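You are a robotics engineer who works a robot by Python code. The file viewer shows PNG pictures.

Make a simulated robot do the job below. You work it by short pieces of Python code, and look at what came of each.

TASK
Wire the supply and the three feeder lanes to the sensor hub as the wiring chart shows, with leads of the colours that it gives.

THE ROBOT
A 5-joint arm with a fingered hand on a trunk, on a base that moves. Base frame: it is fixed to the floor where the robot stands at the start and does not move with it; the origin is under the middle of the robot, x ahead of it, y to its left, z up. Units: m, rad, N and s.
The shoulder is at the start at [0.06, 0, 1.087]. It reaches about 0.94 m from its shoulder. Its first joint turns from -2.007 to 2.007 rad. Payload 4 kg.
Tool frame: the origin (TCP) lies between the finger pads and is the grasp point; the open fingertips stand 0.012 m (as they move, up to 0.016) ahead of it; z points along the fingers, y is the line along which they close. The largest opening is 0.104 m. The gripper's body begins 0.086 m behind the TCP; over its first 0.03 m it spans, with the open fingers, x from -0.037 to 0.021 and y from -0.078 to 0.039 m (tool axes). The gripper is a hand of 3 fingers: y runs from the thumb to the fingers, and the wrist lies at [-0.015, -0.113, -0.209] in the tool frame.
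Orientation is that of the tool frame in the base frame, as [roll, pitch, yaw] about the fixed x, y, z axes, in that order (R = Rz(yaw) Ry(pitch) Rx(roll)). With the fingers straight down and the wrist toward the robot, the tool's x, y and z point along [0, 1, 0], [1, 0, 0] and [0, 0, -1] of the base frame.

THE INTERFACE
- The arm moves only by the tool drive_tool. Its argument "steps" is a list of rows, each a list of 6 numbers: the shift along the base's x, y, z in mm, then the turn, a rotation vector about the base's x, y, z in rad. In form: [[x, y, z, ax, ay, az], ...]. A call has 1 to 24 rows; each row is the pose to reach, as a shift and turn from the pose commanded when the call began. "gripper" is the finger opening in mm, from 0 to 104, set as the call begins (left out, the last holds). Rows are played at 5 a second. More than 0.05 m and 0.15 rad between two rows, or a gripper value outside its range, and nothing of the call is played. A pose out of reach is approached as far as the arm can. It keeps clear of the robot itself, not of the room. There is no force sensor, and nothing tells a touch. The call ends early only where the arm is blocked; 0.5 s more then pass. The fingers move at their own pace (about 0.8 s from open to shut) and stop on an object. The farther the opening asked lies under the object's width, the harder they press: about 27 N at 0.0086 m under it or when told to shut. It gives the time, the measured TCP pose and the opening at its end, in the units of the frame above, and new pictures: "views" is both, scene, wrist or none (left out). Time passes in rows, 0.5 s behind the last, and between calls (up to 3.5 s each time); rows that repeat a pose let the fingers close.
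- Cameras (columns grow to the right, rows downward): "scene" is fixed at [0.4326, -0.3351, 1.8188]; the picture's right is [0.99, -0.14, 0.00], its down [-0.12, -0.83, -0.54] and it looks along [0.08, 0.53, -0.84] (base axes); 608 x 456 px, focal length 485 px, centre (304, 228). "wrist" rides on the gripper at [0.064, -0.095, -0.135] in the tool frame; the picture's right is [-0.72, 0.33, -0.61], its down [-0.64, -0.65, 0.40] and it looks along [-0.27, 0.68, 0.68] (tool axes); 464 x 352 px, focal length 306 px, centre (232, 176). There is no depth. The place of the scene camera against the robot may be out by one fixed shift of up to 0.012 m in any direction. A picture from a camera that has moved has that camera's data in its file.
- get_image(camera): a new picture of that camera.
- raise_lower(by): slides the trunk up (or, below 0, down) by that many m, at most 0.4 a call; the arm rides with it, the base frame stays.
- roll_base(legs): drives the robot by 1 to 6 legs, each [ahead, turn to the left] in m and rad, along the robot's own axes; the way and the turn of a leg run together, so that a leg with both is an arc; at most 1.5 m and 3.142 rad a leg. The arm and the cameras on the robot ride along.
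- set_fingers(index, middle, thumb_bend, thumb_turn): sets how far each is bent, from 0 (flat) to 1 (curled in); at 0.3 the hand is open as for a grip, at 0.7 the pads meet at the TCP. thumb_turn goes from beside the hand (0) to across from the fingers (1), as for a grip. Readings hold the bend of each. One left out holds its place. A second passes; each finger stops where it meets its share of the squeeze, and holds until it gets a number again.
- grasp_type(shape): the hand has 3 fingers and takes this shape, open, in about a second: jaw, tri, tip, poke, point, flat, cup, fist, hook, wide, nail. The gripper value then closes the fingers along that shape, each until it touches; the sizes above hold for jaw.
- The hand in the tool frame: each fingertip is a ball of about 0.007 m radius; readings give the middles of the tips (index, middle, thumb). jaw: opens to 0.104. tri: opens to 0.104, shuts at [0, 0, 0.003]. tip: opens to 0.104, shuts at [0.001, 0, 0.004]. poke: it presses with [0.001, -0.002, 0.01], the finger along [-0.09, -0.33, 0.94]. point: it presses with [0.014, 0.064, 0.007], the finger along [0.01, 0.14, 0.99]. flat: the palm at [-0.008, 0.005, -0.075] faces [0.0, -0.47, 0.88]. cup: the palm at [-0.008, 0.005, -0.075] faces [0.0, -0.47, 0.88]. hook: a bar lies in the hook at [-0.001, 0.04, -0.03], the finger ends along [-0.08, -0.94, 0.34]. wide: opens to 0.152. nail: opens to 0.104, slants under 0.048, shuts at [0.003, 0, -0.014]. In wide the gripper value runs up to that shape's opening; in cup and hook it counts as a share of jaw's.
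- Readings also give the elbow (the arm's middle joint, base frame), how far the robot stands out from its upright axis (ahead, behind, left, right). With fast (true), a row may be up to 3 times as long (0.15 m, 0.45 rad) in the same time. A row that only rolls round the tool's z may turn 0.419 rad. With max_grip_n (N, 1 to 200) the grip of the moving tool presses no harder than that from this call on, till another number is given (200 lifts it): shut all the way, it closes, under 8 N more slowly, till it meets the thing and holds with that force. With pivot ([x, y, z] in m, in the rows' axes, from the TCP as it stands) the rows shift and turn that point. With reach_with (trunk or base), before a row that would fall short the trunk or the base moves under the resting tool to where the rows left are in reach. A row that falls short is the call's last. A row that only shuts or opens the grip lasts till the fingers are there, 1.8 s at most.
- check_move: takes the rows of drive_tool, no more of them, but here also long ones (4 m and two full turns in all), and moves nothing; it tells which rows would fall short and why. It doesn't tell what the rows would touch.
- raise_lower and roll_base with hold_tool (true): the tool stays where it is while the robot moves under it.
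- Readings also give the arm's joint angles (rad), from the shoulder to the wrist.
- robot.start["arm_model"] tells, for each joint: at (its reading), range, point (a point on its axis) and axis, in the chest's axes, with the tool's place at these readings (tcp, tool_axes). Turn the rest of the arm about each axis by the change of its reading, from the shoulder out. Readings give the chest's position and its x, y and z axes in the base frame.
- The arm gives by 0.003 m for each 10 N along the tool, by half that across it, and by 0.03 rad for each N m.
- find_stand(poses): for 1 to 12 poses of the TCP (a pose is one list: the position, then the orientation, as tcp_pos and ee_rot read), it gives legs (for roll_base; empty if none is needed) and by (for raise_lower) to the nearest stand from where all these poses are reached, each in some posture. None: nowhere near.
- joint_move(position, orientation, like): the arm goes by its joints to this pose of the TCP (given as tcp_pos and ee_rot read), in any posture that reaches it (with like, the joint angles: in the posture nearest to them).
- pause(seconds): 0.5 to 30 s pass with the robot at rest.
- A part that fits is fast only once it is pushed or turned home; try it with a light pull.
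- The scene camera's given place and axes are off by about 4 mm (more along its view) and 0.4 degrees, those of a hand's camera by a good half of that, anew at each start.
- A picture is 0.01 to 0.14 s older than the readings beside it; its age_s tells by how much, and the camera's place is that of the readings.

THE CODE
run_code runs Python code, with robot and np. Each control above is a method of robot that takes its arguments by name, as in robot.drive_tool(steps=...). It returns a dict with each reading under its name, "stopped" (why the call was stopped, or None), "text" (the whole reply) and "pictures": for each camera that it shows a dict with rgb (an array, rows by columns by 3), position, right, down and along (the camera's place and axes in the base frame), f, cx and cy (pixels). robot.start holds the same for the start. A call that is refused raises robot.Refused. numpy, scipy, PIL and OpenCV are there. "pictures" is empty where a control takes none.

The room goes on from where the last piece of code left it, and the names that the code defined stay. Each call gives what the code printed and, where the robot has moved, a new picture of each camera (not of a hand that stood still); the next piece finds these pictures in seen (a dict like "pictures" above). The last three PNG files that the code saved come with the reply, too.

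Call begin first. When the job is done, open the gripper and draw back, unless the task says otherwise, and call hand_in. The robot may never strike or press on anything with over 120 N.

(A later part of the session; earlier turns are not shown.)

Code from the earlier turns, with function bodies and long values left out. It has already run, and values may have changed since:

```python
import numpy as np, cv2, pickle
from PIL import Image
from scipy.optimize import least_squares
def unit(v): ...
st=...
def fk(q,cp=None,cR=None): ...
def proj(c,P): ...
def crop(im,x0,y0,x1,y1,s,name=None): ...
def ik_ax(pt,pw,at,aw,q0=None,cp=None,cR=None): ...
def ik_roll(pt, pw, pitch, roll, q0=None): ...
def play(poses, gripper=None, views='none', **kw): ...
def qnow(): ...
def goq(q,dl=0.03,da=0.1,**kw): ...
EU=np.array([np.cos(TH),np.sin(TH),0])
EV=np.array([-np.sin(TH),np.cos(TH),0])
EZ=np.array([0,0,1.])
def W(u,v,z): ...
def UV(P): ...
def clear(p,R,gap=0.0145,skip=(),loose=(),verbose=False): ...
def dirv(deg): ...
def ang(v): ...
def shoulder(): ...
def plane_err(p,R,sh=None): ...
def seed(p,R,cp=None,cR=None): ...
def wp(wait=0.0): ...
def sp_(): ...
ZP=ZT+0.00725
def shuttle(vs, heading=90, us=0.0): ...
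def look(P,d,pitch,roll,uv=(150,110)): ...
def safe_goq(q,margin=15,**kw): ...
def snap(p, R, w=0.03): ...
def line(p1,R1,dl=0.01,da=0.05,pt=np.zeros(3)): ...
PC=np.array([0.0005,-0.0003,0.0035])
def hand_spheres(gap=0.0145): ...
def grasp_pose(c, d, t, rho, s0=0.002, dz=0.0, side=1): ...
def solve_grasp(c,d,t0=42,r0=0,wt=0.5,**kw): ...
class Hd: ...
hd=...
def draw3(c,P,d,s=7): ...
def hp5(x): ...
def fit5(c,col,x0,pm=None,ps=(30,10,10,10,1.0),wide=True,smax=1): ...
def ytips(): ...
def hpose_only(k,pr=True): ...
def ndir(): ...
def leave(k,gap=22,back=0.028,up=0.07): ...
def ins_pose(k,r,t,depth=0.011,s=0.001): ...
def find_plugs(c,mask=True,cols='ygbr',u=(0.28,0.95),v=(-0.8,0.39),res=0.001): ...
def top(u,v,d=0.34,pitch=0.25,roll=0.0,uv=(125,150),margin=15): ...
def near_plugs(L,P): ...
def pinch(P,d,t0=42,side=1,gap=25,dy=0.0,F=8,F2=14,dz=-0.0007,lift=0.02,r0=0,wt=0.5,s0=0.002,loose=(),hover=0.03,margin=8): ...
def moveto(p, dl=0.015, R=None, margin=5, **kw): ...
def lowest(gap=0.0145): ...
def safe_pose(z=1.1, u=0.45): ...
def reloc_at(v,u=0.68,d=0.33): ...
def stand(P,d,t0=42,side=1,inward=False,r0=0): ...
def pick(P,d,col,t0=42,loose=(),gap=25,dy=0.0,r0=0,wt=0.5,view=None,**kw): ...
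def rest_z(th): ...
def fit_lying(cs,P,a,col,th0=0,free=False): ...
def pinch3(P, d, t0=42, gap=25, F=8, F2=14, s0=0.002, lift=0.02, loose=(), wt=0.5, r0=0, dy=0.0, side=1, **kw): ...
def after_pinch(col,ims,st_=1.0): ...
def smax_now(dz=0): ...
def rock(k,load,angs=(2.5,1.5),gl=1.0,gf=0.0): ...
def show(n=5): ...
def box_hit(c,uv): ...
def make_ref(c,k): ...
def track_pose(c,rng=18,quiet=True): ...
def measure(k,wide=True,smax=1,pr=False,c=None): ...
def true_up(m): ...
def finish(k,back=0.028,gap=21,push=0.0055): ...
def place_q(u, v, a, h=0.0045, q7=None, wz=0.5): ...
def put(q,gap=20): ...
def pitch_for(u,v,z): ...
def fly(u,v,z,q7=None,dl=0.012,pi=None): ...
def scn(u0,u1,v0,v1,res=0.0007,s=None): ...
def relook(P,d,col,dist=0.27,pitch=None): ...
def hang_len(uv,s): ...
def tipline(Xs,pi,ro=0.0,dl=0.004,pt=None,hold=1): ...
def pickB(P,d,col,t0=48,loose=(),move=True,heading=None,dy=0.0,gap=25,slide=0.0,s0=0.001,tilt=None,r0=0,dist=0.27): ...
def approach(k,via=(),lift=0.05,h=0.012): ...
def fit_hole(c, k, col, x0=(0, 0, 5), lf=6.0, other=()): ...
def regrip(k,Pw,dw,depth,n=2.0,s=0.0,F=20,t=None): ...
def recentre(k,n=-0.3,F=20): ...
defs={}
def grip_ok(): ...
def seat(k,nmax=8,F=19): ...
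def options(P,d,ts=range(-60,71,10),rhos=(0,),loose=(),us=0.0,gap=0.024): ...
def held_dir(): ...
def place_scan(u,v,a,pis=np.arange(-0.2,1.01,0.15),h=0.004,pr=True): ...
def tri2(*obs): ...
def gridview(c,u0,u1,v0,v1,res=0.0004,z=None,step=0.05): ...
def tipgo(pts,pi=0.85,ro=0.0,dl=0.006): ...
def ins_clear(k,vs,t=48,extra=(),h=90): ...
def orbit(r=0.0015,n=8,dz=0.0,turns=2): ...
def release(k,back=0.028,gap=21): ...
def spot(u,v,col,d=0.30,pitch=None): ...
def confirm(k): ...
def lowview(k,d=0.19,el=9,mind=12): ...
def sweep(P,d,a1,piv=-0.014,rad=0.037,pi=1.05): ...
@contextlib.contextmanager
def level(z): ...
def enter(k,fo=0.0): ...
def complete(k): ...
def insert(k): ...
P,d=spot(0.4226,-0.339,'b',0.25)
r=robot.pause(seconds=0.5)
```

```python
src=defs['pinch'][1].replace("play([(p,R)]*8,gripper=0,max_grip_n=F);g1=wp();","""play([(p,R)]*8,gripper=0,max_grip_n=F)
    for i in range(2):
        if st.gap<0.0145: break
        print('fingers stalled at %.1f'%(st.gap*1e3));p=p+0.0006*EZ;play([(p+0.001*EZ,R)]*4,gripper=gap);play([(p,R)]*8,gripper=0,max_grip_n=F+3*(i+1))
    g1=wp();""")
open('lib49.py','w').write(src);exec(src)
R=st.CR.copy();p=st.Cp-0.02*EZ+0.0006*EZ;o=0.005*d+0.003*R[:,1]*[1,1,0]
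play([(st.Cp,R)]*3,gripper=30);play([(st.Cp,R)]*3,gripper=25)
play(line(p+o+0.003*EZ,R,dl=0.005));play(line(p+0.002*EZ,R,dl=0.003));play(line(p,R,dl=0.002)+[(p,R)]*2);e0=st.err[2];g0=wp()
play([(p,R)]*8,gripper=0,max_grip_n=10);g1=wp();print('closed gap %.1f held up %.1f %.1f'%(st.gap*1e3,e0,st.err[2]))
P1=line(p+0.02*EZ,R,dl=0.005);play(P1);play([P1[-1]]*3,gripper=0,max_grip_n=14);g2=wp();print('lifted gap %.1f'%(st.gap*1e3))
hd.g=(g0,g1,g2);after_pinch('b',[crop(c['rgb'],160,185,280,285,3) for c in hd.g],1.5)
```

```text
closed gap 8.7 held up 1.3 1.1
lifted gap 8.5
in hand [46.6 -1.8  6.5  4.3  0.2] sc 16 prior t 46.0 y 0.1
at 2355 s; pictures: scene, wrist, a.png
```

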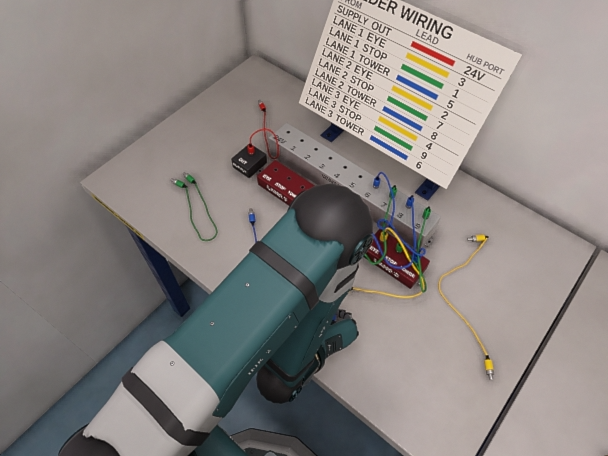

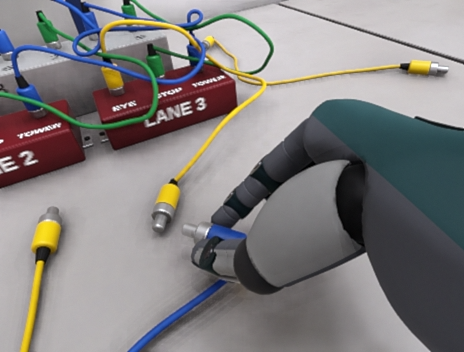

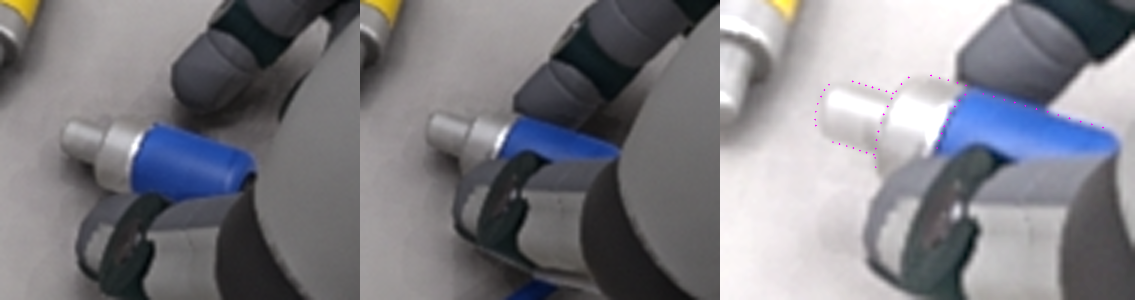

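```python
m=approach('H5',lift=0.07,via=[(0.53,-0.32,1.0),(0.62,-0.26,1.04)]);show(1)
```

```text
holes [('H2', [0.2, -0.4]), ('H3', [0.3, -0.1]), ('H4', [0.4, -0.1]), ('H5', [0.5, -0.1])] dUV [-0.  -0.1 -0.3] rot [ 0.2  0.3 -2. ]
x [45.7 -2.6  6.2  2.2  0.2] sc 16 nh 4| fwd -0.2 left -1.1 up 11.37 | lean -1.9 -1.2 | held -0.3
at 2371 s; pictures: scene, wrist, a.png
```

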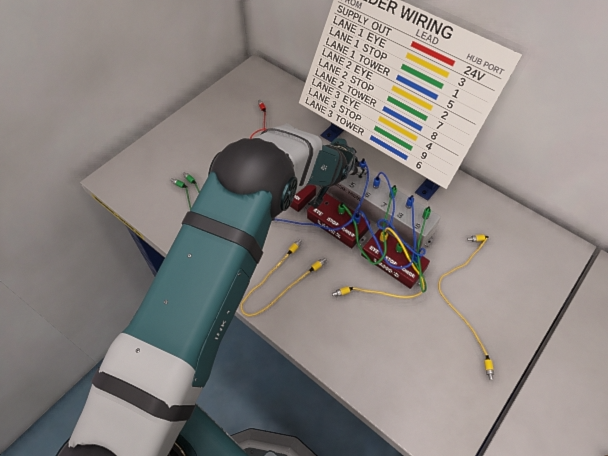

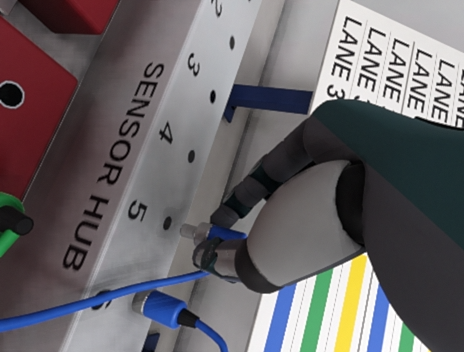

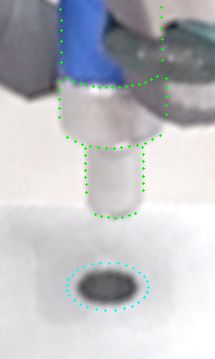

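```python
m=enter('H5');ims=list(hd.ims)
if true_up(m)<-0.0011 and hd.sc>9:
    for i in range(4):
        m=rock('H5',0.002,(2.2,1.3))
        if true_up(m)<-0.0033 or hd.x[1]<-3.8 or hd.sc<8: break
show(5)
```

```text
x [45.1 -2.4  6.4  1.8  0.1] sc 18 nh 4| fwd -0.6 left 0.1 up 4.01 | lean -0.7 0.1 | held 0.1
x [45.  -2.3  6.5  1.6  0.1] sc 20 nh 4| fwd 0.4 left 0.5 up 1.58 | lean -0.9 -0.0 | held -0.3
x [45.1 -2.4  6.5  1.6  0.1] sc 20 nh 4| fwd 0.1 left -0.1 up 1.34 | lean -0.8 -0.1 | held -0.3
x [45.5 -2.5  6.6  2.1  0.2] sc 17 nh 30| fwd 0.9 left -0.2 up -0.43 | lean -0.2 0.1 | held 0.4
on the rim: searching
x [45.7 -1.9  7.   1.4  0.3] sc 14 nh 30| fwd -0.3 left 0.4 up -0.59 | lean -0.3 -0.6 | held -0.3
x [45.7 -1.8  7.4  1.2  0.2] sc 14 nh 30| fwd -0.2 left 0.4 up -1.34 | lean -0.5 -0.7 | held 0.1
true up -1.35 load 0.4 gap 0.0065
x [45.7 -0.1  0.9 -2.3  0.2] sc 1 nh 30| fwd -3.2 left -0.2 up -10.66 | lean -2.2 -2.9 | held -0.2
   true up -11.62 load 0.1 nh 30
at 2383 s; pictures: scene, wrist, a.png
```

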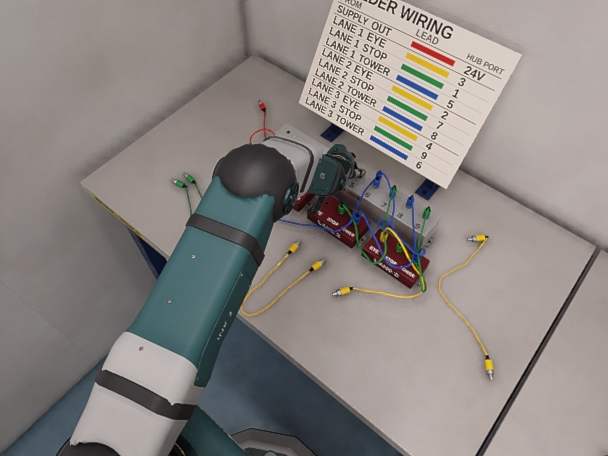

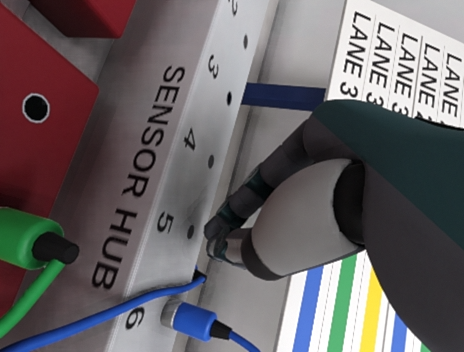

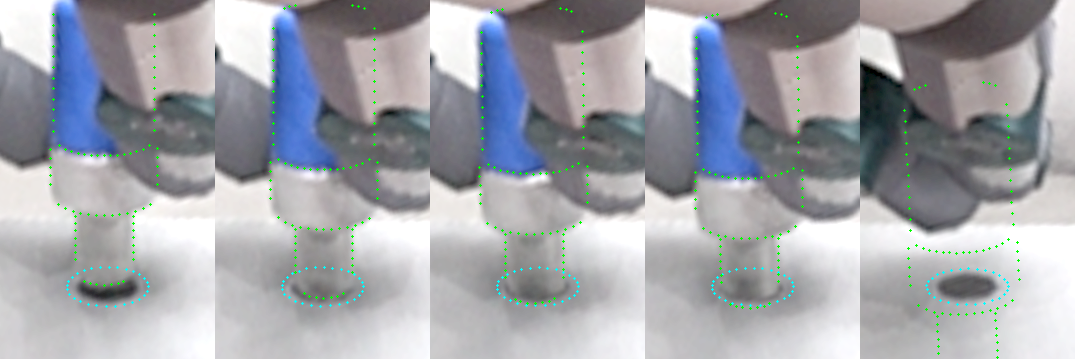

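```python
n=unit(ndir()*[1,1,0]);R=st.CR.copy();p=st.Cp.copy()
q,e=snap(p+0.008*n+0.03*EZ,R);play(line(*fk(q),dl=0.006))
q,e=snap(p+0.05*n+0.09*EZ,R);play(line(*fk(q),dl=0.012),gripper=25)
q,e=look(W(0.70,-0.19,0.92),0.30,0.3,0.0,uv=(130,150));print(e,clear(*fk(q),0.025)[:2]);safe_goq(q,dl=0.02,da=0.1);c=wp(0.5)
Image.fromarray(crop(c['rgb'],0,30,260,330,3)).save('a.png')
```

```text
1.2818177708234827e-11 [(39.4, 'palm', 'chart'), (40.6, 'mid', 'chart')]
at 2393 s; pictures: scene, wrist, a.png
```

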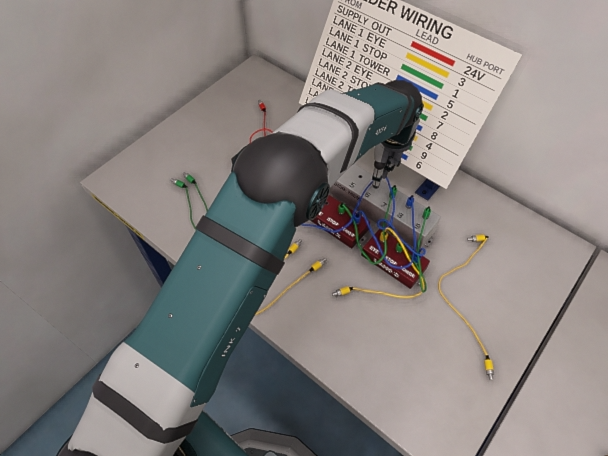

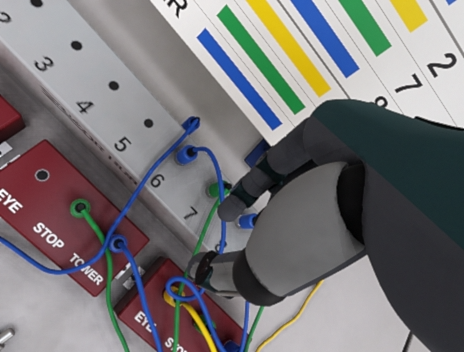

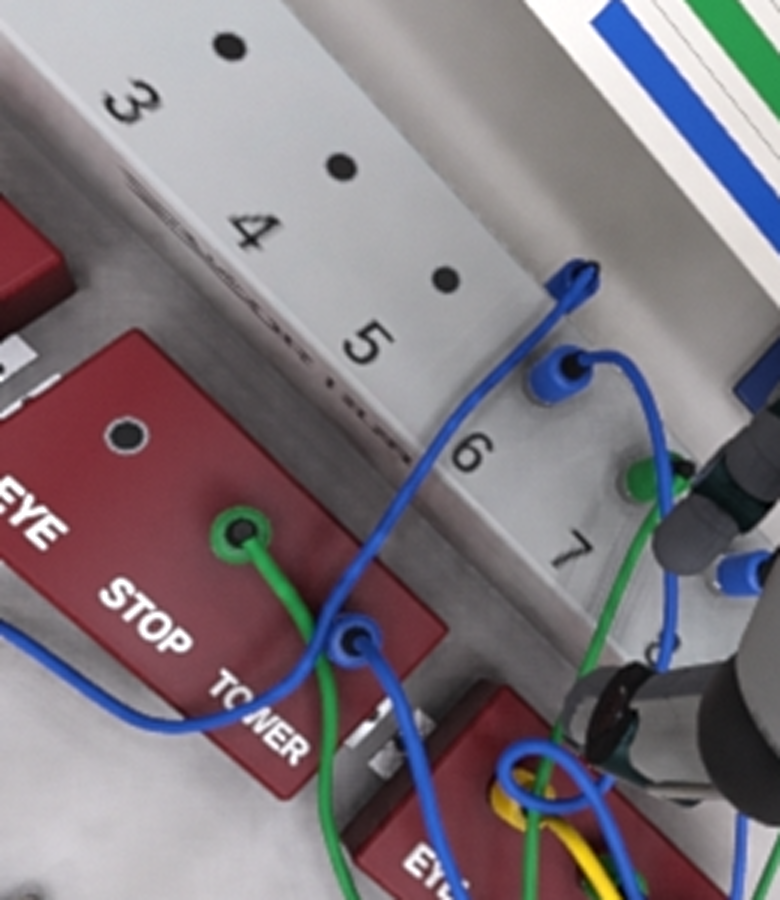

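```python
safe_pose();play([(st.Cp,st.CR)]*3,gripper=13)
print(st.tips,hand_spheres(0.0145)['tips'])
X=W(0.43,-0.40,ZP);res=[]
def rawpose(t,rho):
    def f(a):
        p,R=grasp_pose(X,dirv(a[0]),t,rho,s0=0);return [plane_err(p,R)*1e3]
    a=least_squares(f,[45.]).x[0];p,R=grasp_pose(X,dirv(a),t,rho,s0=0);return X-R@PC,R
first=True
for t,rho in [(48,0),(48,-4),(48,-8),(48,4),(40,0),(40,-4),(30,0)]:
    p,R=rawpose(t,rho);q,e=seed(p+0.012*EZ,R)
    if first: safe_goq(snap(p+0.06*EZ,R)[0] if False else seed(p+0.06*EZ,R)[0],margin=5,dl=0.03);first=False
    goq(q,dl=0.012);H=[]
    for h in (0.006,0.0,-0.001,-0.002):
        play(line(p+h*EZ,R,dl=0.003)+[(p+h*EZ,R)]*2);H.append(((st.p+st.R@PC)[2]-ZP)*1e3)
    print(t,rho,np.round(H,1));play(line(p+0.012*EZ,R,dl=0.005))
moveto(st.Cp+0.08*EZ,margin=-5);play([(st.Cp,st.CR)]*2,gripper=25)
```

```text
[[ 0.0002  0.013   0.004 ]
 [-0.0083 -0.0041 -0.0476]
 [ 0.0004 -0.013   0.0025]] [[ 0.0005  0.0142  0.004   0.007 ]
 [ 0.0003 -0.015   0.003   0.0078]]
48 0 [5.7 2.  2.  2. ]
48 -4 [5.1 2.2 2.  2.2]
48 -8 [5.1 1.8 1.6 2. ]
48 4 [5.8 2.3 2.3 2.1]
40 0 [6.8 3.  3.1 0.6]
40 -4 [4.7 1.8 2.  1.6]
30 0 [ 5.1  2.8 -0.2 -0.2]
at 2447 s; pictures: scene, wrist
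```

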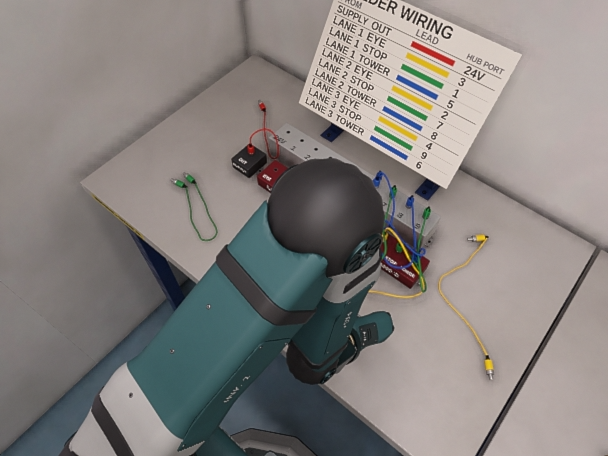

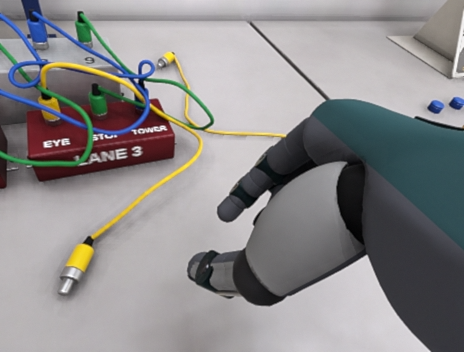

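```python
safe_pose();shuttle(-0.12,90);reloc_at(-0.05)
P,d=spot(0.50,-0.04,'b',0.27);Image.fromarray(gridview(hd.ct,0.44,0.68,-0.2,0.06,res=0.0004)).save('a.png')
```

```text
Traceback (most recent call last):
  File "code230", line 1, in <module>
    safe_pose();shuttle(-0.12,90);reloc_at(-0.05)
    ~~~~~~~~~^^
AssertionError: (np.float64(0.0031718218416325675), array([ 1.7354,  0.4548,  2.5456, -0.657 ,  0.7656]), 4, 6)
at 2447 s; pictures: none, as the robot has not moved
```

```python
src='''
def safe_pose(z=1.10,u=0.45):
    q=qnow()
    if st.Cp[2]<z-0.03:
        try: moveto(st.Cp*[1,1,0]+EZ*z,dl=0.025,margin=-5)
        except AssertionError: moveto(st.Cp*[1,1,0]+EZ*z,dl=0.025,margin=-5,R=(0.5,q[4]))
    v=UV(shoulder())[1];q,e=ik_roll(np.zeros(3),W(u,v,z),0.5,0.0,qnow());safe_goq(q,dl=0.04,da=0.13)
'''
open('lib50.py','w').write(src);exec(src)
safe_pose();shuttle(-0.12,90);reloc_at(-0.05)
P,d=spot(0.50,-0.04,'b',0.27);Image.fromarray(gridview(hd.ct,0.44,0.68,-0.2,0.06,res=0.0004)).save('a.png')
```

```text
shoulder [ 0.0061 -0.1178  1.2868] heading 89.7
reloc holes [['H1', 'H2', 'H3', 'H4', '1E', '1S', '1T']] shift UV [-0.0224 -1.0948 -1.7327] rot [-1.3451  1.0874  0.686 ] cost 2.8
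0 b U 0.5235 V -0.0611 ang 123.5 err 0.10
at 2456 s; pictures: scene, wrist, a.png
```

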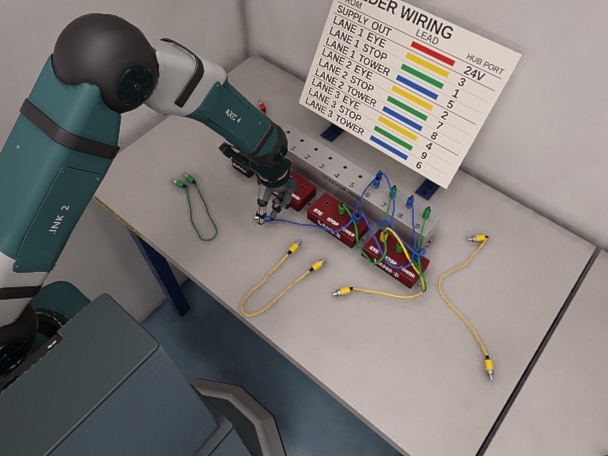

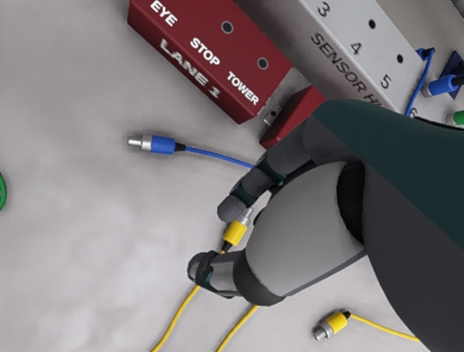

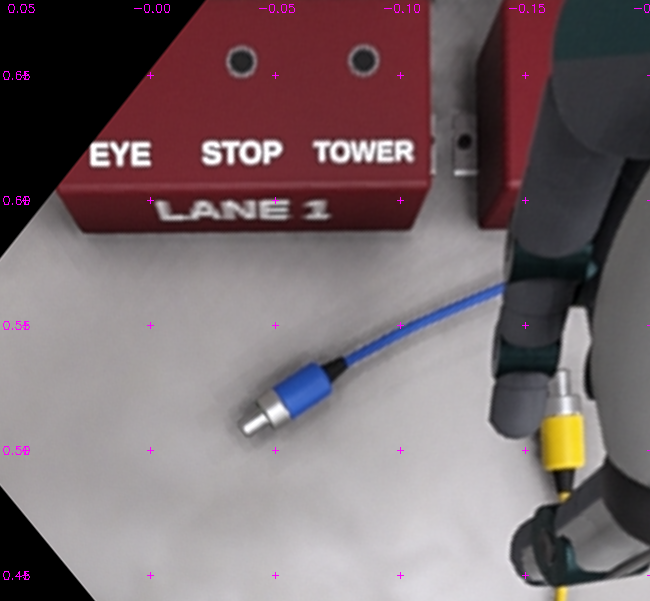

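```python
src='''
def family(X,t,a0,dz):
    def f(a):
        p,R=grasp_pose(X,dirv(a[0]),t,0,s0=0,dz=dz);return [plane_err(p,R)*1e3]
    a=least_squares(f,[a0]).x[0];return grasp_pose(X,dirv(a),t,0,s0=0,dz=dz)+(a,)
def pivot_pick(P,d,col,t1=47,loose=(),F=4,s0=0.001,gap=25,dz=0.0006,move=np.zeros(3),tg=-10):
    d=unit(d*[1,1,0]);P=P*[1,1,0]+ZP*EZ;X=P+s0*d
    p,R,x=solve_grasp(X,d,t0=tg,wt=0.02,dz=dz,s0=0);q,e=seed(p,R);print('t,rho',np.round(x,1),np.round(q,2),clear(p,R,gap*1e-3,loose=loose)[:3]);assert e<0.001
    path=[];a=ang(d);T=np.r_[np.arange(x[0],t1+8,4.0),t1+8,t1+3,t1-2,t1-5,t1-1,t1+3,t1,t1]
    for i,t in enumerate(T):
        pp,RR,a=family(X+move*min(1,i/8),t,a,dz);path.append((pp,RR))
    cl=min([c for c in clear(pp,RR,0.0145,loose=loose) if not(c[1]=='tips' and c[2]=='table')][0] for pp,RR in path);print('path',cl,'end dir %.0f'%a);assert cl[0]>1.5
    safe_goq(snap(p+0.06*EZ,R)[0] if False else seed(p+0.06*EZ,R)[0],margin=8,gripper=gap,dl=0.04,da=0.13)
    play(line(p+0.004*EZ,R,dl=0.008));play(line(p,R,dl=0.002)+[(p,R)]*2);g0=wp()
    play([(p,R)]*9,gripper=0,max_grip_n=F)
    if st.gap>0.0145: play([(p,R)]*5,gripper=0,max_grip_n=F)
    print('closed gap %.1f'%(st.gap*1e3),st.err[2]);g1=wp()
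    if st.gap>0.0145: play([(p,R)]*3,gripper=gap);print('STALLED');return False
    play(path);ga=wp();p,R=path[-1];play([(p,R)]*3,gripper=0,max_grip_n=12)
    P1=line(p+0.02*EZ,R,dl=0.005);play(P1);play([P1[-1]]*2,gripper=0,max_grip_n=14);g2=wp();print('lifted gap %.1f'%(st.gap*1e3))
    hd.t=t1;hd.side=1;hd.dt=None;hd.g=(g1,ga,g2);after_pinch(col,[crop(c['rgb'],160,185,280,285,3) for c in hd.g],3.0);return True
'''
open('lib51.py','w').write(src);exec(src)
safe_pose();shuttle(-0.19,90);reloc_at(-0.05)
P,d,cA=relook(P,d,'b')
pivot_pick(P,d,'b',loose=[(W(0.5017,-0.165,ZP),dirv(2))])
```

```text
shoulder [ 0.0039 -0.1869  1.2859] heading 89.8
reloc holes [['H0', 'H1', 'H2', 'H3', 'H4', '1E', '1S', '1T', '2E']] shift UV [-0.2028 -0.514  -1.0653] rot [ 1.6547  1.7126 -2.4832] cost 2.9
relook U 0.5232 V -0.0613 ang 124.2 tilt -4.8 err 0.11
t,rho [-16.  -0.] [ 1.32  1.06  1.91 -0.53 -0.44] [(0.6, 'tips', 'table'), (11.6, 'fing', 'table'), (17.2, 'thumb', 'table')]
path (8.2, 'fing', 'table') end dir 55
closed gap 5.8 1.9164956206025874
lifted gap 3.3
in hand [47.7 -1.7  0.5 -9.6  1.2] sc 20 prior t 47.0 y 0.9
at 2480 s; pictures: scene, wrist, a.png
```

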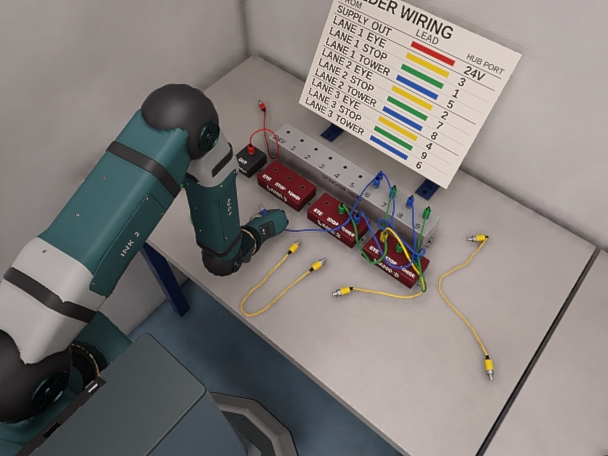

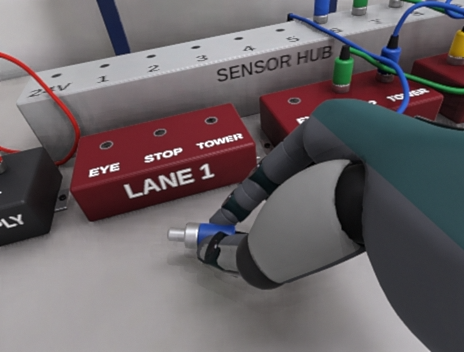

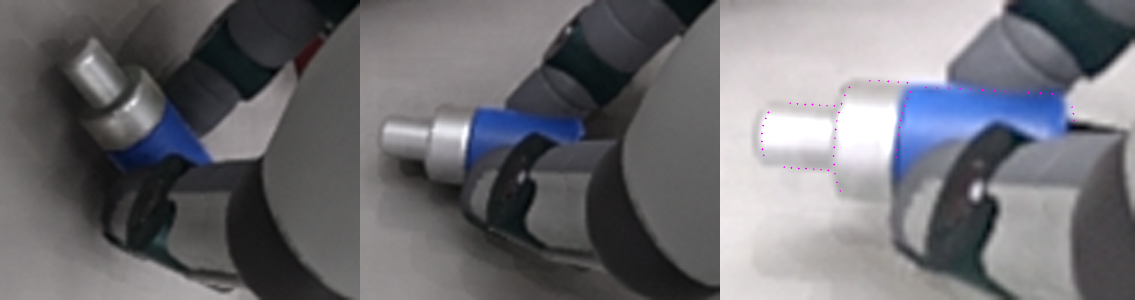

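```python
print(st.tips,defs['hp5'][1],defs['ytips'][1])
src='''
def corner_pose(C,inside=0.005):
    # pinch point over the corner's diagonal; plug level, natural heading
    with level(C[2]):
        X=W(C[0],C[1],ZP)+inside*dirv(45);p,R,a=family(X,hd.x[0],45,0.0)
    Pc=hd.P+hd.d*hd.x[2]*1e-3;Pc=hd.P+hd.d*((PC-hd.P)@hd.d);dw=unit((R@hd.d)*[1,1,0])
    q,e=ik_ax(Pc,X,hd.d,dw,seed(p,R)[0]);p,R=fk(q)
    T=UV(p+st.tips[[0,2]]@R.T);print('dir %.0f rho %.1f tips from corner (mm)'%(ang(dw),np.degrees(np.arcsin(R[2,1]))),np.round((T-C)*1e3,1).tolist(),clear(p,R,0.0145)[:3])
    return q
'''
open('lib52.py','w').write(src);exec(src)
q=corner_pose(np.array([0.591,-0.106,0.8966]))
```

```text
[[ 0.0011  0.0084  0.0034]
 [-0.0082 -0.0015 -0.059 ]
 [ 0.0003 -0.0092  0.0031]] def hp5(x): return hpose(x[:3],(x[4]*1e-3,np.sin(np.radians(x[3])))) def ytips(): return ((st.tips[0][1]+st.tips[2][1])/2+0.0004)*1000
dir 60 rho -0.3 tips from corner (mm) [[9.2, -1.1, 9.4], [-4.8, 9.7, 9.1]] [(2.8, 'tips', 'L1'), (12.2, 'fing', 'L2'), (14.6, 'mid', 'L2')]
at 2480 s; pictures: none, as the robot has not moved
```

```python
C1=np.array([0.591,-0.107,0.8966]);q=corner_pose(C1,0.0065);p,R=fk(q)
moveto(st.Cp*[1,1,0]+EZ*(p[2]+0.012),dl=0.01);play(line(p+0.012*EZ,R,dl=0.008,da=0.05));play(line(p+0.003*EZ,R,dl=0.003)+[(p+0.003*EZ,R)]*2);c=wp()
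im=crop(c['rgb'],130,160,290,300,5).copy()
for X in (W(*C1),W(C1[0],C1[1]+0.02,C1[2]),W(C1[0]+0.03,C1[1],C1[2]),W(C1[0],C1[1],C1[2]-0.015)):
    uv=(proj(c,X)-[130,160])*5;cv2.circle(im,(int(uv[0]),int(uv[1])),4,(0,255,0),-1)
Image.fromarray(im).save('a.png');print(st.tips[[0,2]],st.err)
```

```text
dir 60 rho -0.3 tips from corner (mm) [[10.2, -0.0, 9.4], [-3.7, 10.7, 9.1]] [(2.8, 'tips', 'L1'), (12.3, 'fing', 'L2'), (14.6, 'mid', 'L2')]
[[ 0.0017  0.0081  0.003 ]
 [ 0.001  -0.0101  0.0025]] [ 0.4819  0.4881 -0.6556 -2.4179 -0.8094  1.9352]
at 2485 s; pictures: scene, wrist, a.png
```

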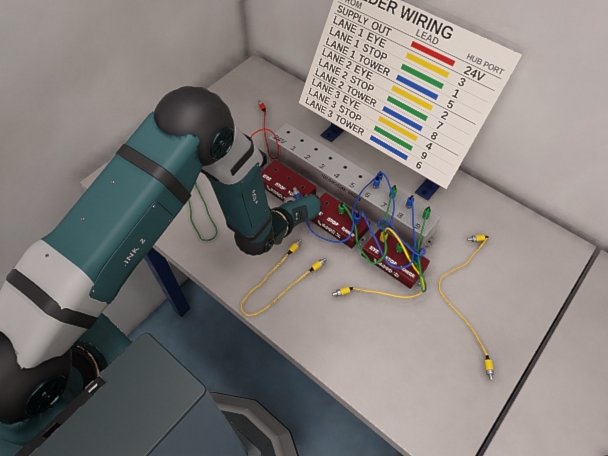

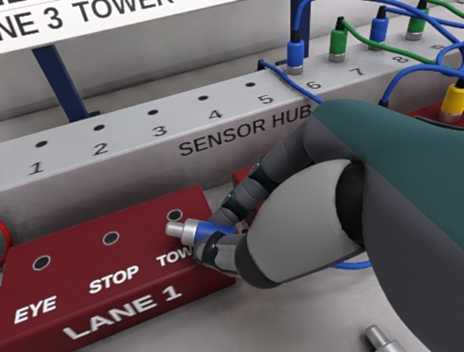

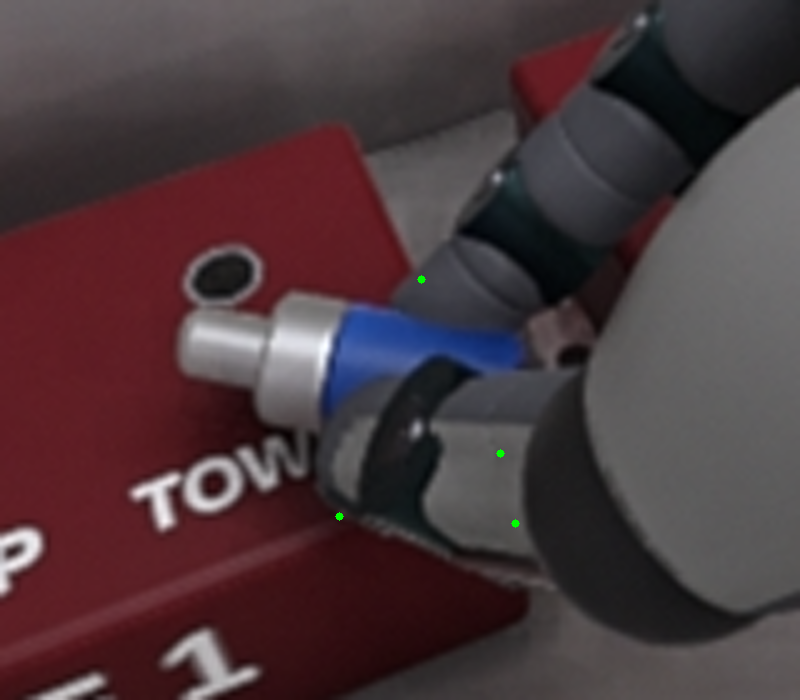

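```python
p=p+0.0012*(-EV)-0.0008*EU
play(line(p,R,dl=0.002)+[(p,R)]);play([(p,R)]*3,gripper=0,max_grip_n=3);ims=[wp()];print(st.tips[[0,2],1],st.err[2])
for h in (0.0025,0.005):
    play(line(p-h*EZ,R,dl=0.001)+[(p-h*EZ,R)]*2);ims.append(wp());print(st.tips[[0,2],1],st.err[2])
play([(st.Cp,R)]*3,gripper=0,max_grip_n=14);play(line(p+0.01*EZ,R,dl=0.004)+[(p+0.01*EZ,R)]);c=wp();print(st.tips[[0,2],1],st.gap)
hd.pm=[47.5,0,1,-5,ytips()+0.9];hd.ps=[2.5,3,4,6,0.5];hd.x,sc=fit5(c,'b',hd.pm,pm=hd.pm,ps=hd.ps);hd.P,hd.d=hp5(hd.x);print(np.round(hd.x,1),sc)
Image.fromarray(np.hstack([crop(x['rgb'],160,185,280,285,3) for x in ims+[c]])).save('a.png')
```

```text
[ 0.0069 -0.0116] -1.0556100470747731
[ 0.0069 -0.0116] 2.5443899529251635
[ 0.0072 -0.0116] 3.9443899529252313
[ 0.0097 -0.0088] 0.0031
[44.2 -0.4 -2.   0.6  1.6] 32.197524925903636
at 2491 s; pictures: scene, wrist, a.png
```

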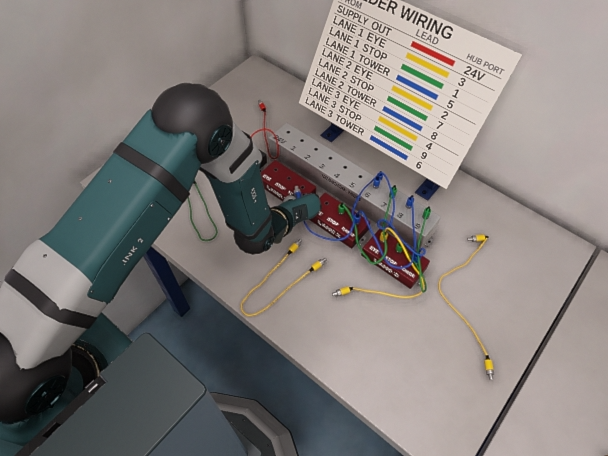

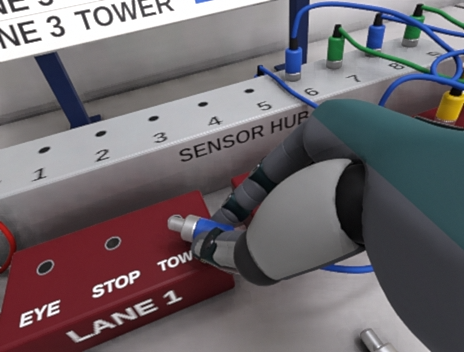

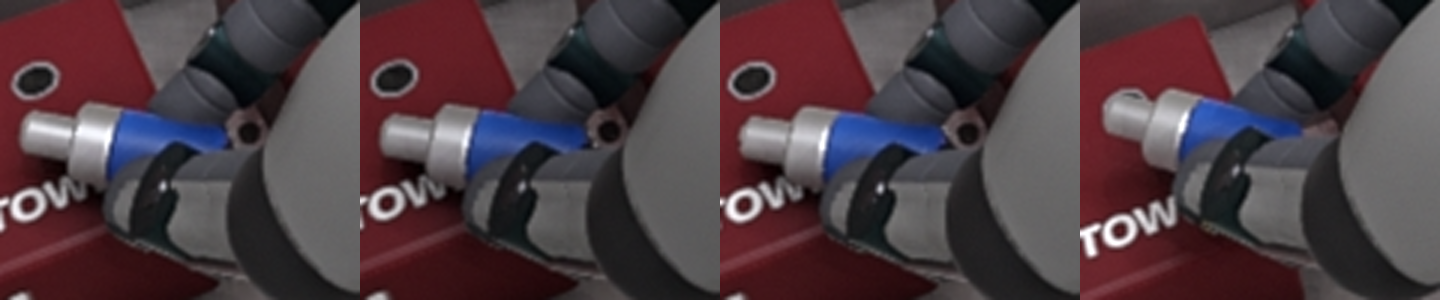

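```python
fly(0.61,-0.12,1.02,dl=0.010,pi=0.85);fly(0.66,-0.15,1.17,dl=0.008,pi=0.8);s0=sp_()
fly(0.69,-0.16,1.29,dl=0.005,pi=0.85);s1=sp_();fly(0.69,-0.15,1.37,dl=0.005,pi=1.0);s2=sp_();print(st.gap,st.tips[[0,2],1])
Image.fromarray(np.hstack([crop(x['rgb'],290,60,430,250,3) for x in (s0,s1,s2)])).save('a.png')
```

```text
0.0015 [ 0.0097 -0.009 ]
at 2509 s; pictures: scene, wrist, a.png
```

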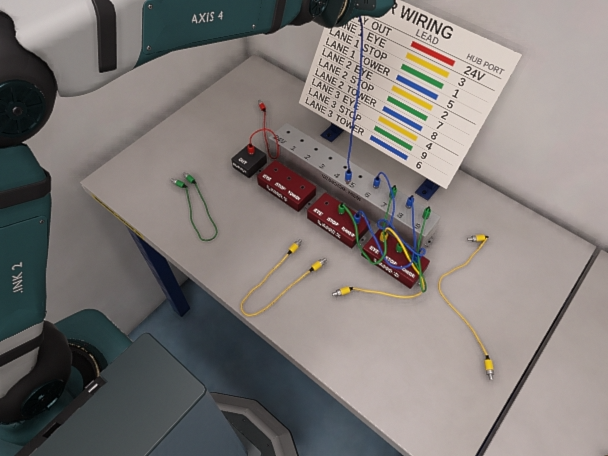

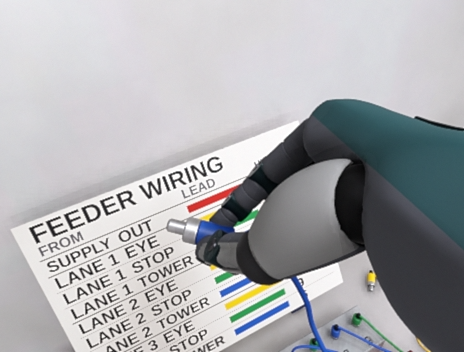

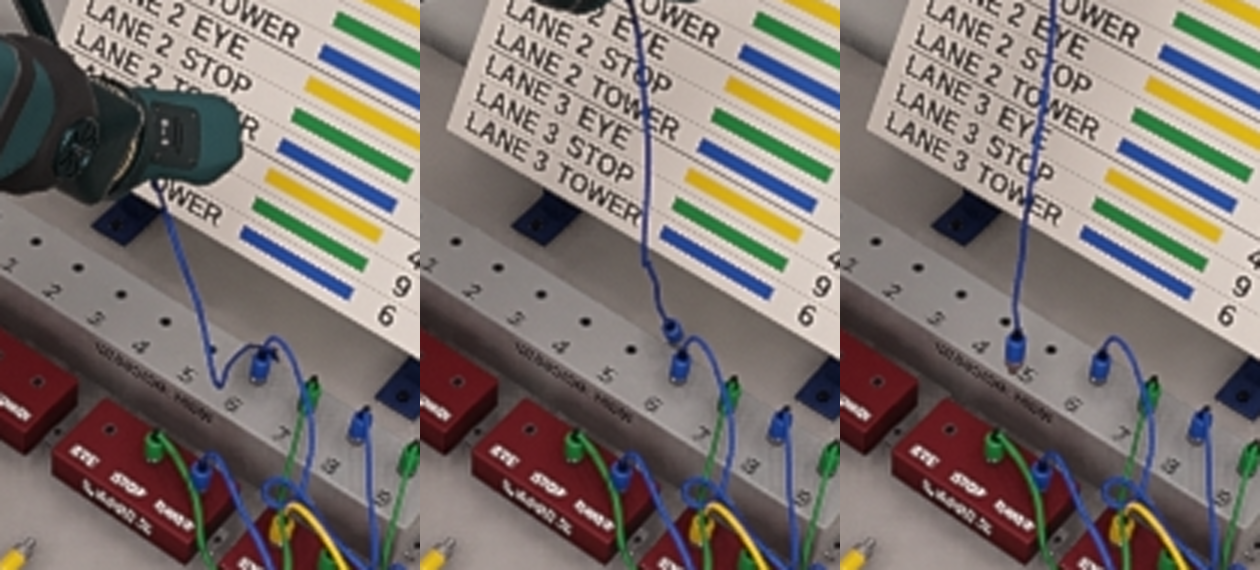

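```python
fly(0.56,-0.16,1.36,dl=0.006,pi=0.8);fly(0.50,-0.22,1.29,dl=0.006,pi=0.5);fly(0.425,-0.27,1.25,dl=0.006,pi=0.3);s0=sp_()
fly(0.425,-0.265,1.21,dl=0.006,pi=0.35);s1=sp_()
fly(0.47,-0.17,1.12,dl=0.010,pi=0.6);s2=sp_()
fly(0.51,-0.075,0.96,dl=0.010,pi=0.9);s3=sp_()
Image.fromarray(np.hstack([crop(x['rgb'],220,190,380,360,2) for x in (s0,s1,s2,s3)])).save('a.png')
hd.dt=hd.d.copy();qP=place_scan(0.515,-0.05,58,pis=[0.8,0.9,1.0],h=0.002)
```

```text
pi 0.80 q7 1.10 ang 55 tilt 4 centre up 4.9 plug gap 3.7 [(2.0, 'tips', 'table'), (10.2, 'fing', 'table')]
pi 0.90 q7 1.10 ang 54 tilt -0 centre up 3.7 plug gap 3.8 [(2.0, 'tips', 'table'), (10.2, 'fing', 'table')]
pi 1.00 q7 1.10 ang 55 tilt -4 centre up 2.4 plug gap 3.9 [(2.0, 'tips', 'table'), (10.2, 'fing', 'table')]
at 2533 s; pictures: scene, wrist, a.png
```

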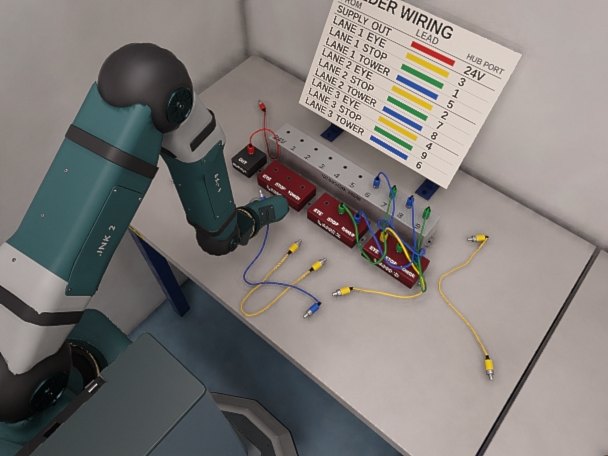

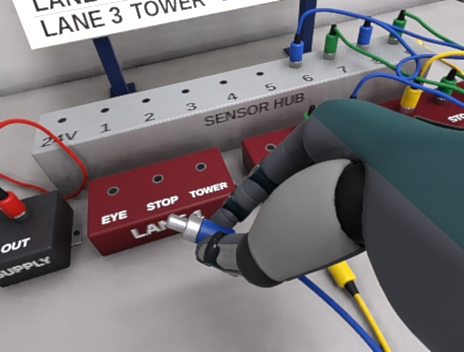

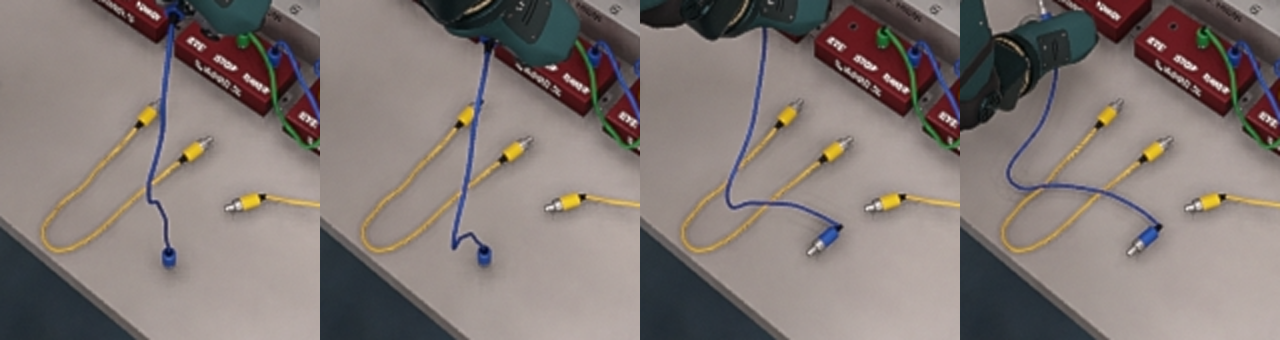

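```python
qP=place_scan(0.515,-0.035,58,pis=[0.95],h=0.002);put(qP,gap=25);hd.dt=None
P,d=spot(0.515,-0.035,'b',0.27);assert 25<ang(d)<85
hd.rv=-0.05;pickB(P,d,'b',s0=0.0005)
```

```text
pi 0.95 q7 1.10 ang 56 tilt -2 centre up 3.1 plug gap 3.9 [(2.0, 'tips', 'table'), (10.2, 'fing', 'table')]
0 b U 0.5142 V -0.0343 ang 34.5 err 0.11
r -11 stand 0.025
shoulder [0.006  0.0211 1.286 ] heading 89.5
reloc holes [['H0', 'H1', 'H2', 'H3', 'H4', '1E', '1S', '1T']] shift UV [-0.5438  0.9283 -0.2914] rot [-0.9917  0.6986  2.4035] cost 2.1
relook U 0.5144 V -0.0350 ang 34.7 tilt -7.1 err 0.11
two views [-0.5 -0.1  2.3] ang 34.8 tilt -3.3 err 0.17
t,rho [47.4  0.1] q [ 1.75  1.26  2.05 -1.17  1.06] e 0.0000 [(-0.7, 'tips', 'table'), (8.3, 'fing', 'table'), (10.6, 'thumb', 'table')]
closed gap 8.1 held up 2.3 1.9 [ 0.0019  0.0112  0.0043  0.001  -0.0131  0.0029]
lifted gap 9.4 [ 0.0019  0.0112  0.0043  0.0004 -0.0132  0.0025]
in hand [48.8 -2.2 -0.2  0.2  0.4] sc 22 prior t 47.4 y 0.3
at 2565 s; pictures: scene, wrist, a.png
```

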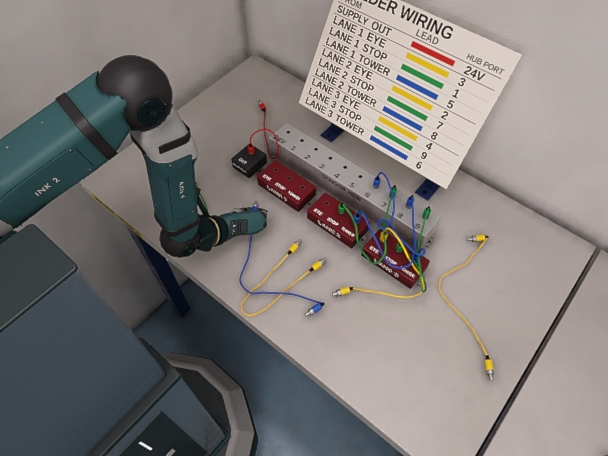

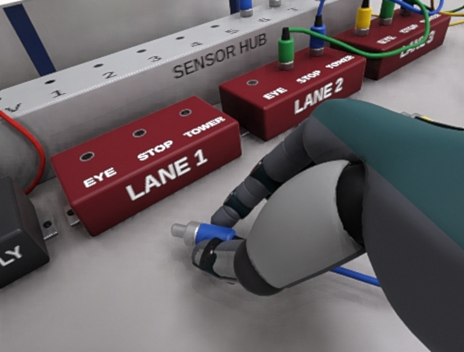

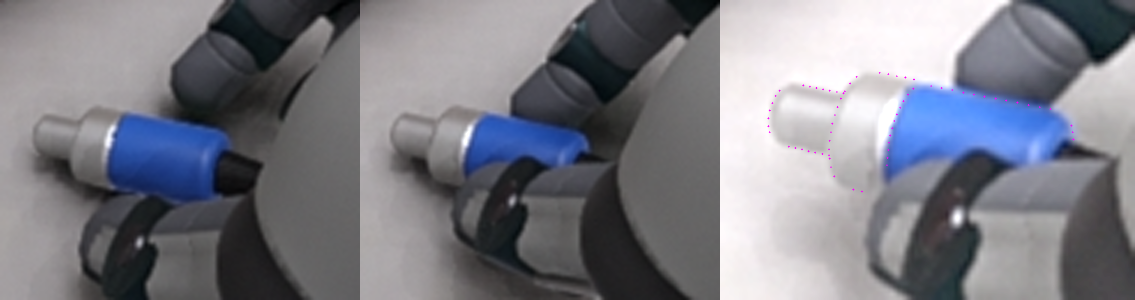

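```python
src='''
def deepen(C,inside=0.006,press=0.005,col=None):
    q=corner_pose(C,inside);p,R=fk(q)
    moveto(st.Cp*[1,1,0]+EZ*max(st.Cp[2],p[2]+0.014),dl=0.012);play(line(p+0.014*EZ,R,dl=0.012,da=0.06));play(line(p,R,dl=0.004))
    Pc=hd.P+hd.d*((PC-hd.P)@hd.d);X=p+R@Pc;dw=R@hd.d;lat=np.cross(EZ,dw);P=[]
    for i in range(18):
        a=np.radians(2.5)*np.sin(i*np.pi/3)*(2<i<16);qq,e=ik_ax(Pc,X-press*min(1,(i+1)/4)*EZ,hd.d,unit(dw+a*lat),q);P.append(fk(qq))
    g0=wp();play(P);g1=wp();print('held',st.err[2],st.tips[[0,2],1]);play(line(p+0.012*EZ,R,dl=0.005)+[(p+0.012*EZ,R)]);g2=wp()
    y=ytips()+0.9;hd.pm=[hd.x[0],hd.x[1]+1,hd.x[2],hd.x[3],(y+hd.x[4])/2];hd.ps=[1.5,3,4,6,0.5]
    hd.x,sc=fit5(g2,hd.col,hd.pm,pm=hd.pm,ps=hd.ps);hd.P,hd.d=hp5(hd.x);hd.pm[0]=hd.x[0];hd.ps[0]=1.0;print('in hand',np.round(hd.x,1),'sc %.0f'%sc,st.tips[[0,2],1])
    Image.fromarray(np.hstack([crop(x['rgb'],160,185,280,285,3) for x in (g0,g1)]+[cv2.resize(draw3(g2,hd.P,hd.d),(415,300))])).save('a.png')
'''
open('lib53.py','w').write(src);exec(src)
deepen(np.array([0.591,-0.106,0.8966]))
```

```text
dir 29 rho -0.1 tips from corner (mm) [[10.9, -4.4, 10.0], [-3.1, 15.7, 10.1]] [(2.6, 'tips', 'L1'), (11.7, 'fing', 'L2'), (14.4, 'tips', 'L2')]
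held 1.9848442864065508 [ 0.0106 -0.0103]
in hand [47.4 -1.  -0.8  3.   0.4] sc 32 [ 0.0117 -0.013 ]
at 2575 s; pictures: scene, wrist, a.png
```

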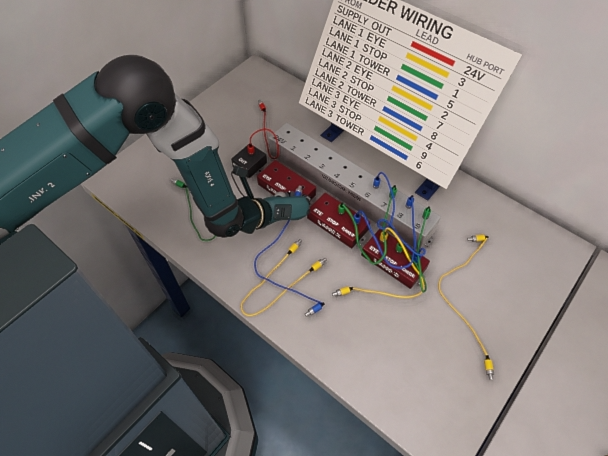

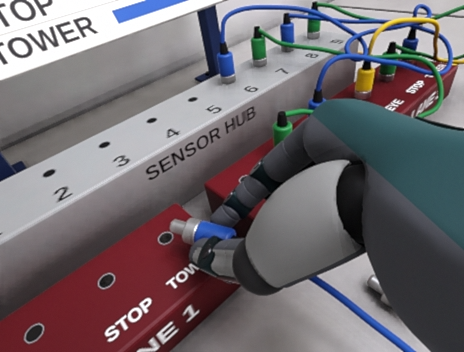

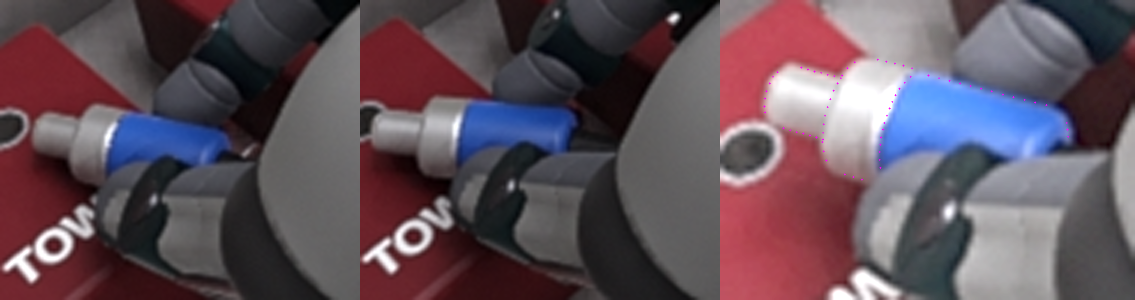

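```python
deepen(np.array([0.591,-0.106,0.8966]),press=0.006)
x_=hd.x.copy()
fly(0.55,-0.13,1.03,dl=0.012,pi=0.8);shuttle(-0.13,90);print(UV(st.Cp))
fly(0.47,-0.27,1.18,dl=0.010,pi=0.5);fly(0.46,-0.26,1.27,dl=0.006,pi=0.45)
```

```text
dir 27 rho -0.1 tips from corner (mm) [[10.9, -5.0, 8.0], [-1.4, 16.4, 10.1]] [(1.5, 'tips', 'L1'), (10.8, 'fing', 'L2'), (14.0, 'tips', 'L2')]
held 2.780465731730075 [ 0.0117 -0.0119]
in hand [46.7 -0.8 -0.9  2.7  0.3] sc 32 [ 0.0111 -0.0127]
shoulder [ 0.0057 -0.1301  1.2863] heading 89.5
[ 0.5488 -0.282   1.0301]
at 2595 s; pictures: scene, wrist, a.png
```

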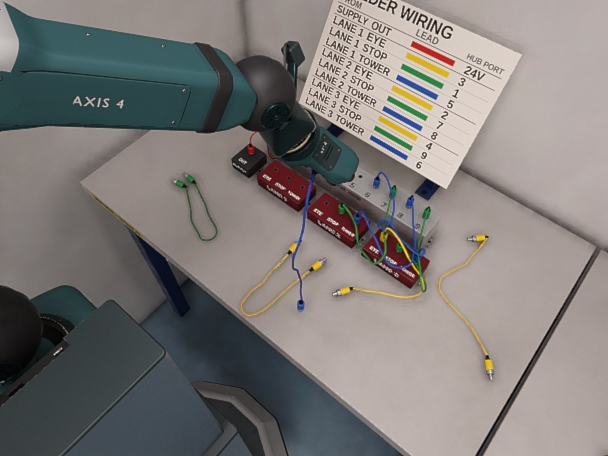

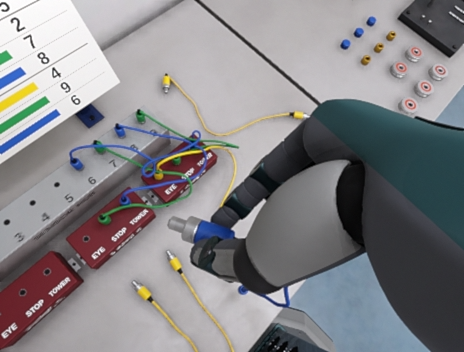

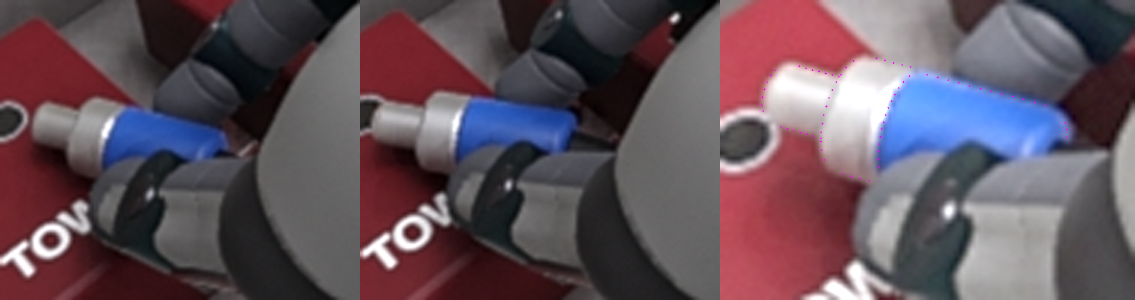

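```python
fly(0.48,-0.24,1.295,dl=0.005,pi=0.5);fly(0.565,0.02,1.295,dl=0.006,pi=0.65);s0=sp_()
fly(0.565,0.02,1.24,dl=0.005,pi=0.6);s1=sp_()
fly(0.515,-0.07,1.215,dl=0.008,pi=0.55);s2=sp_()
fly(0.48,-0.18,1.13,dl=0.010,pi=0.5);s3=sp_();c=wp();F=find_plugs(c,cols='b')
Image.fromarray(np.hstack([crop(x['rgb'],190,150,350,350,2) for x in (s0,s1,s2,s3)])).save('a.png')
```

```text
0 b U 0.6632 V -0.4426 ang -132.5 err 0.31
1 b U 0.4657 V -0.0928 ang 36.9 err 0.13
at 2624 s; pictures: scene, wrist, a.png
```

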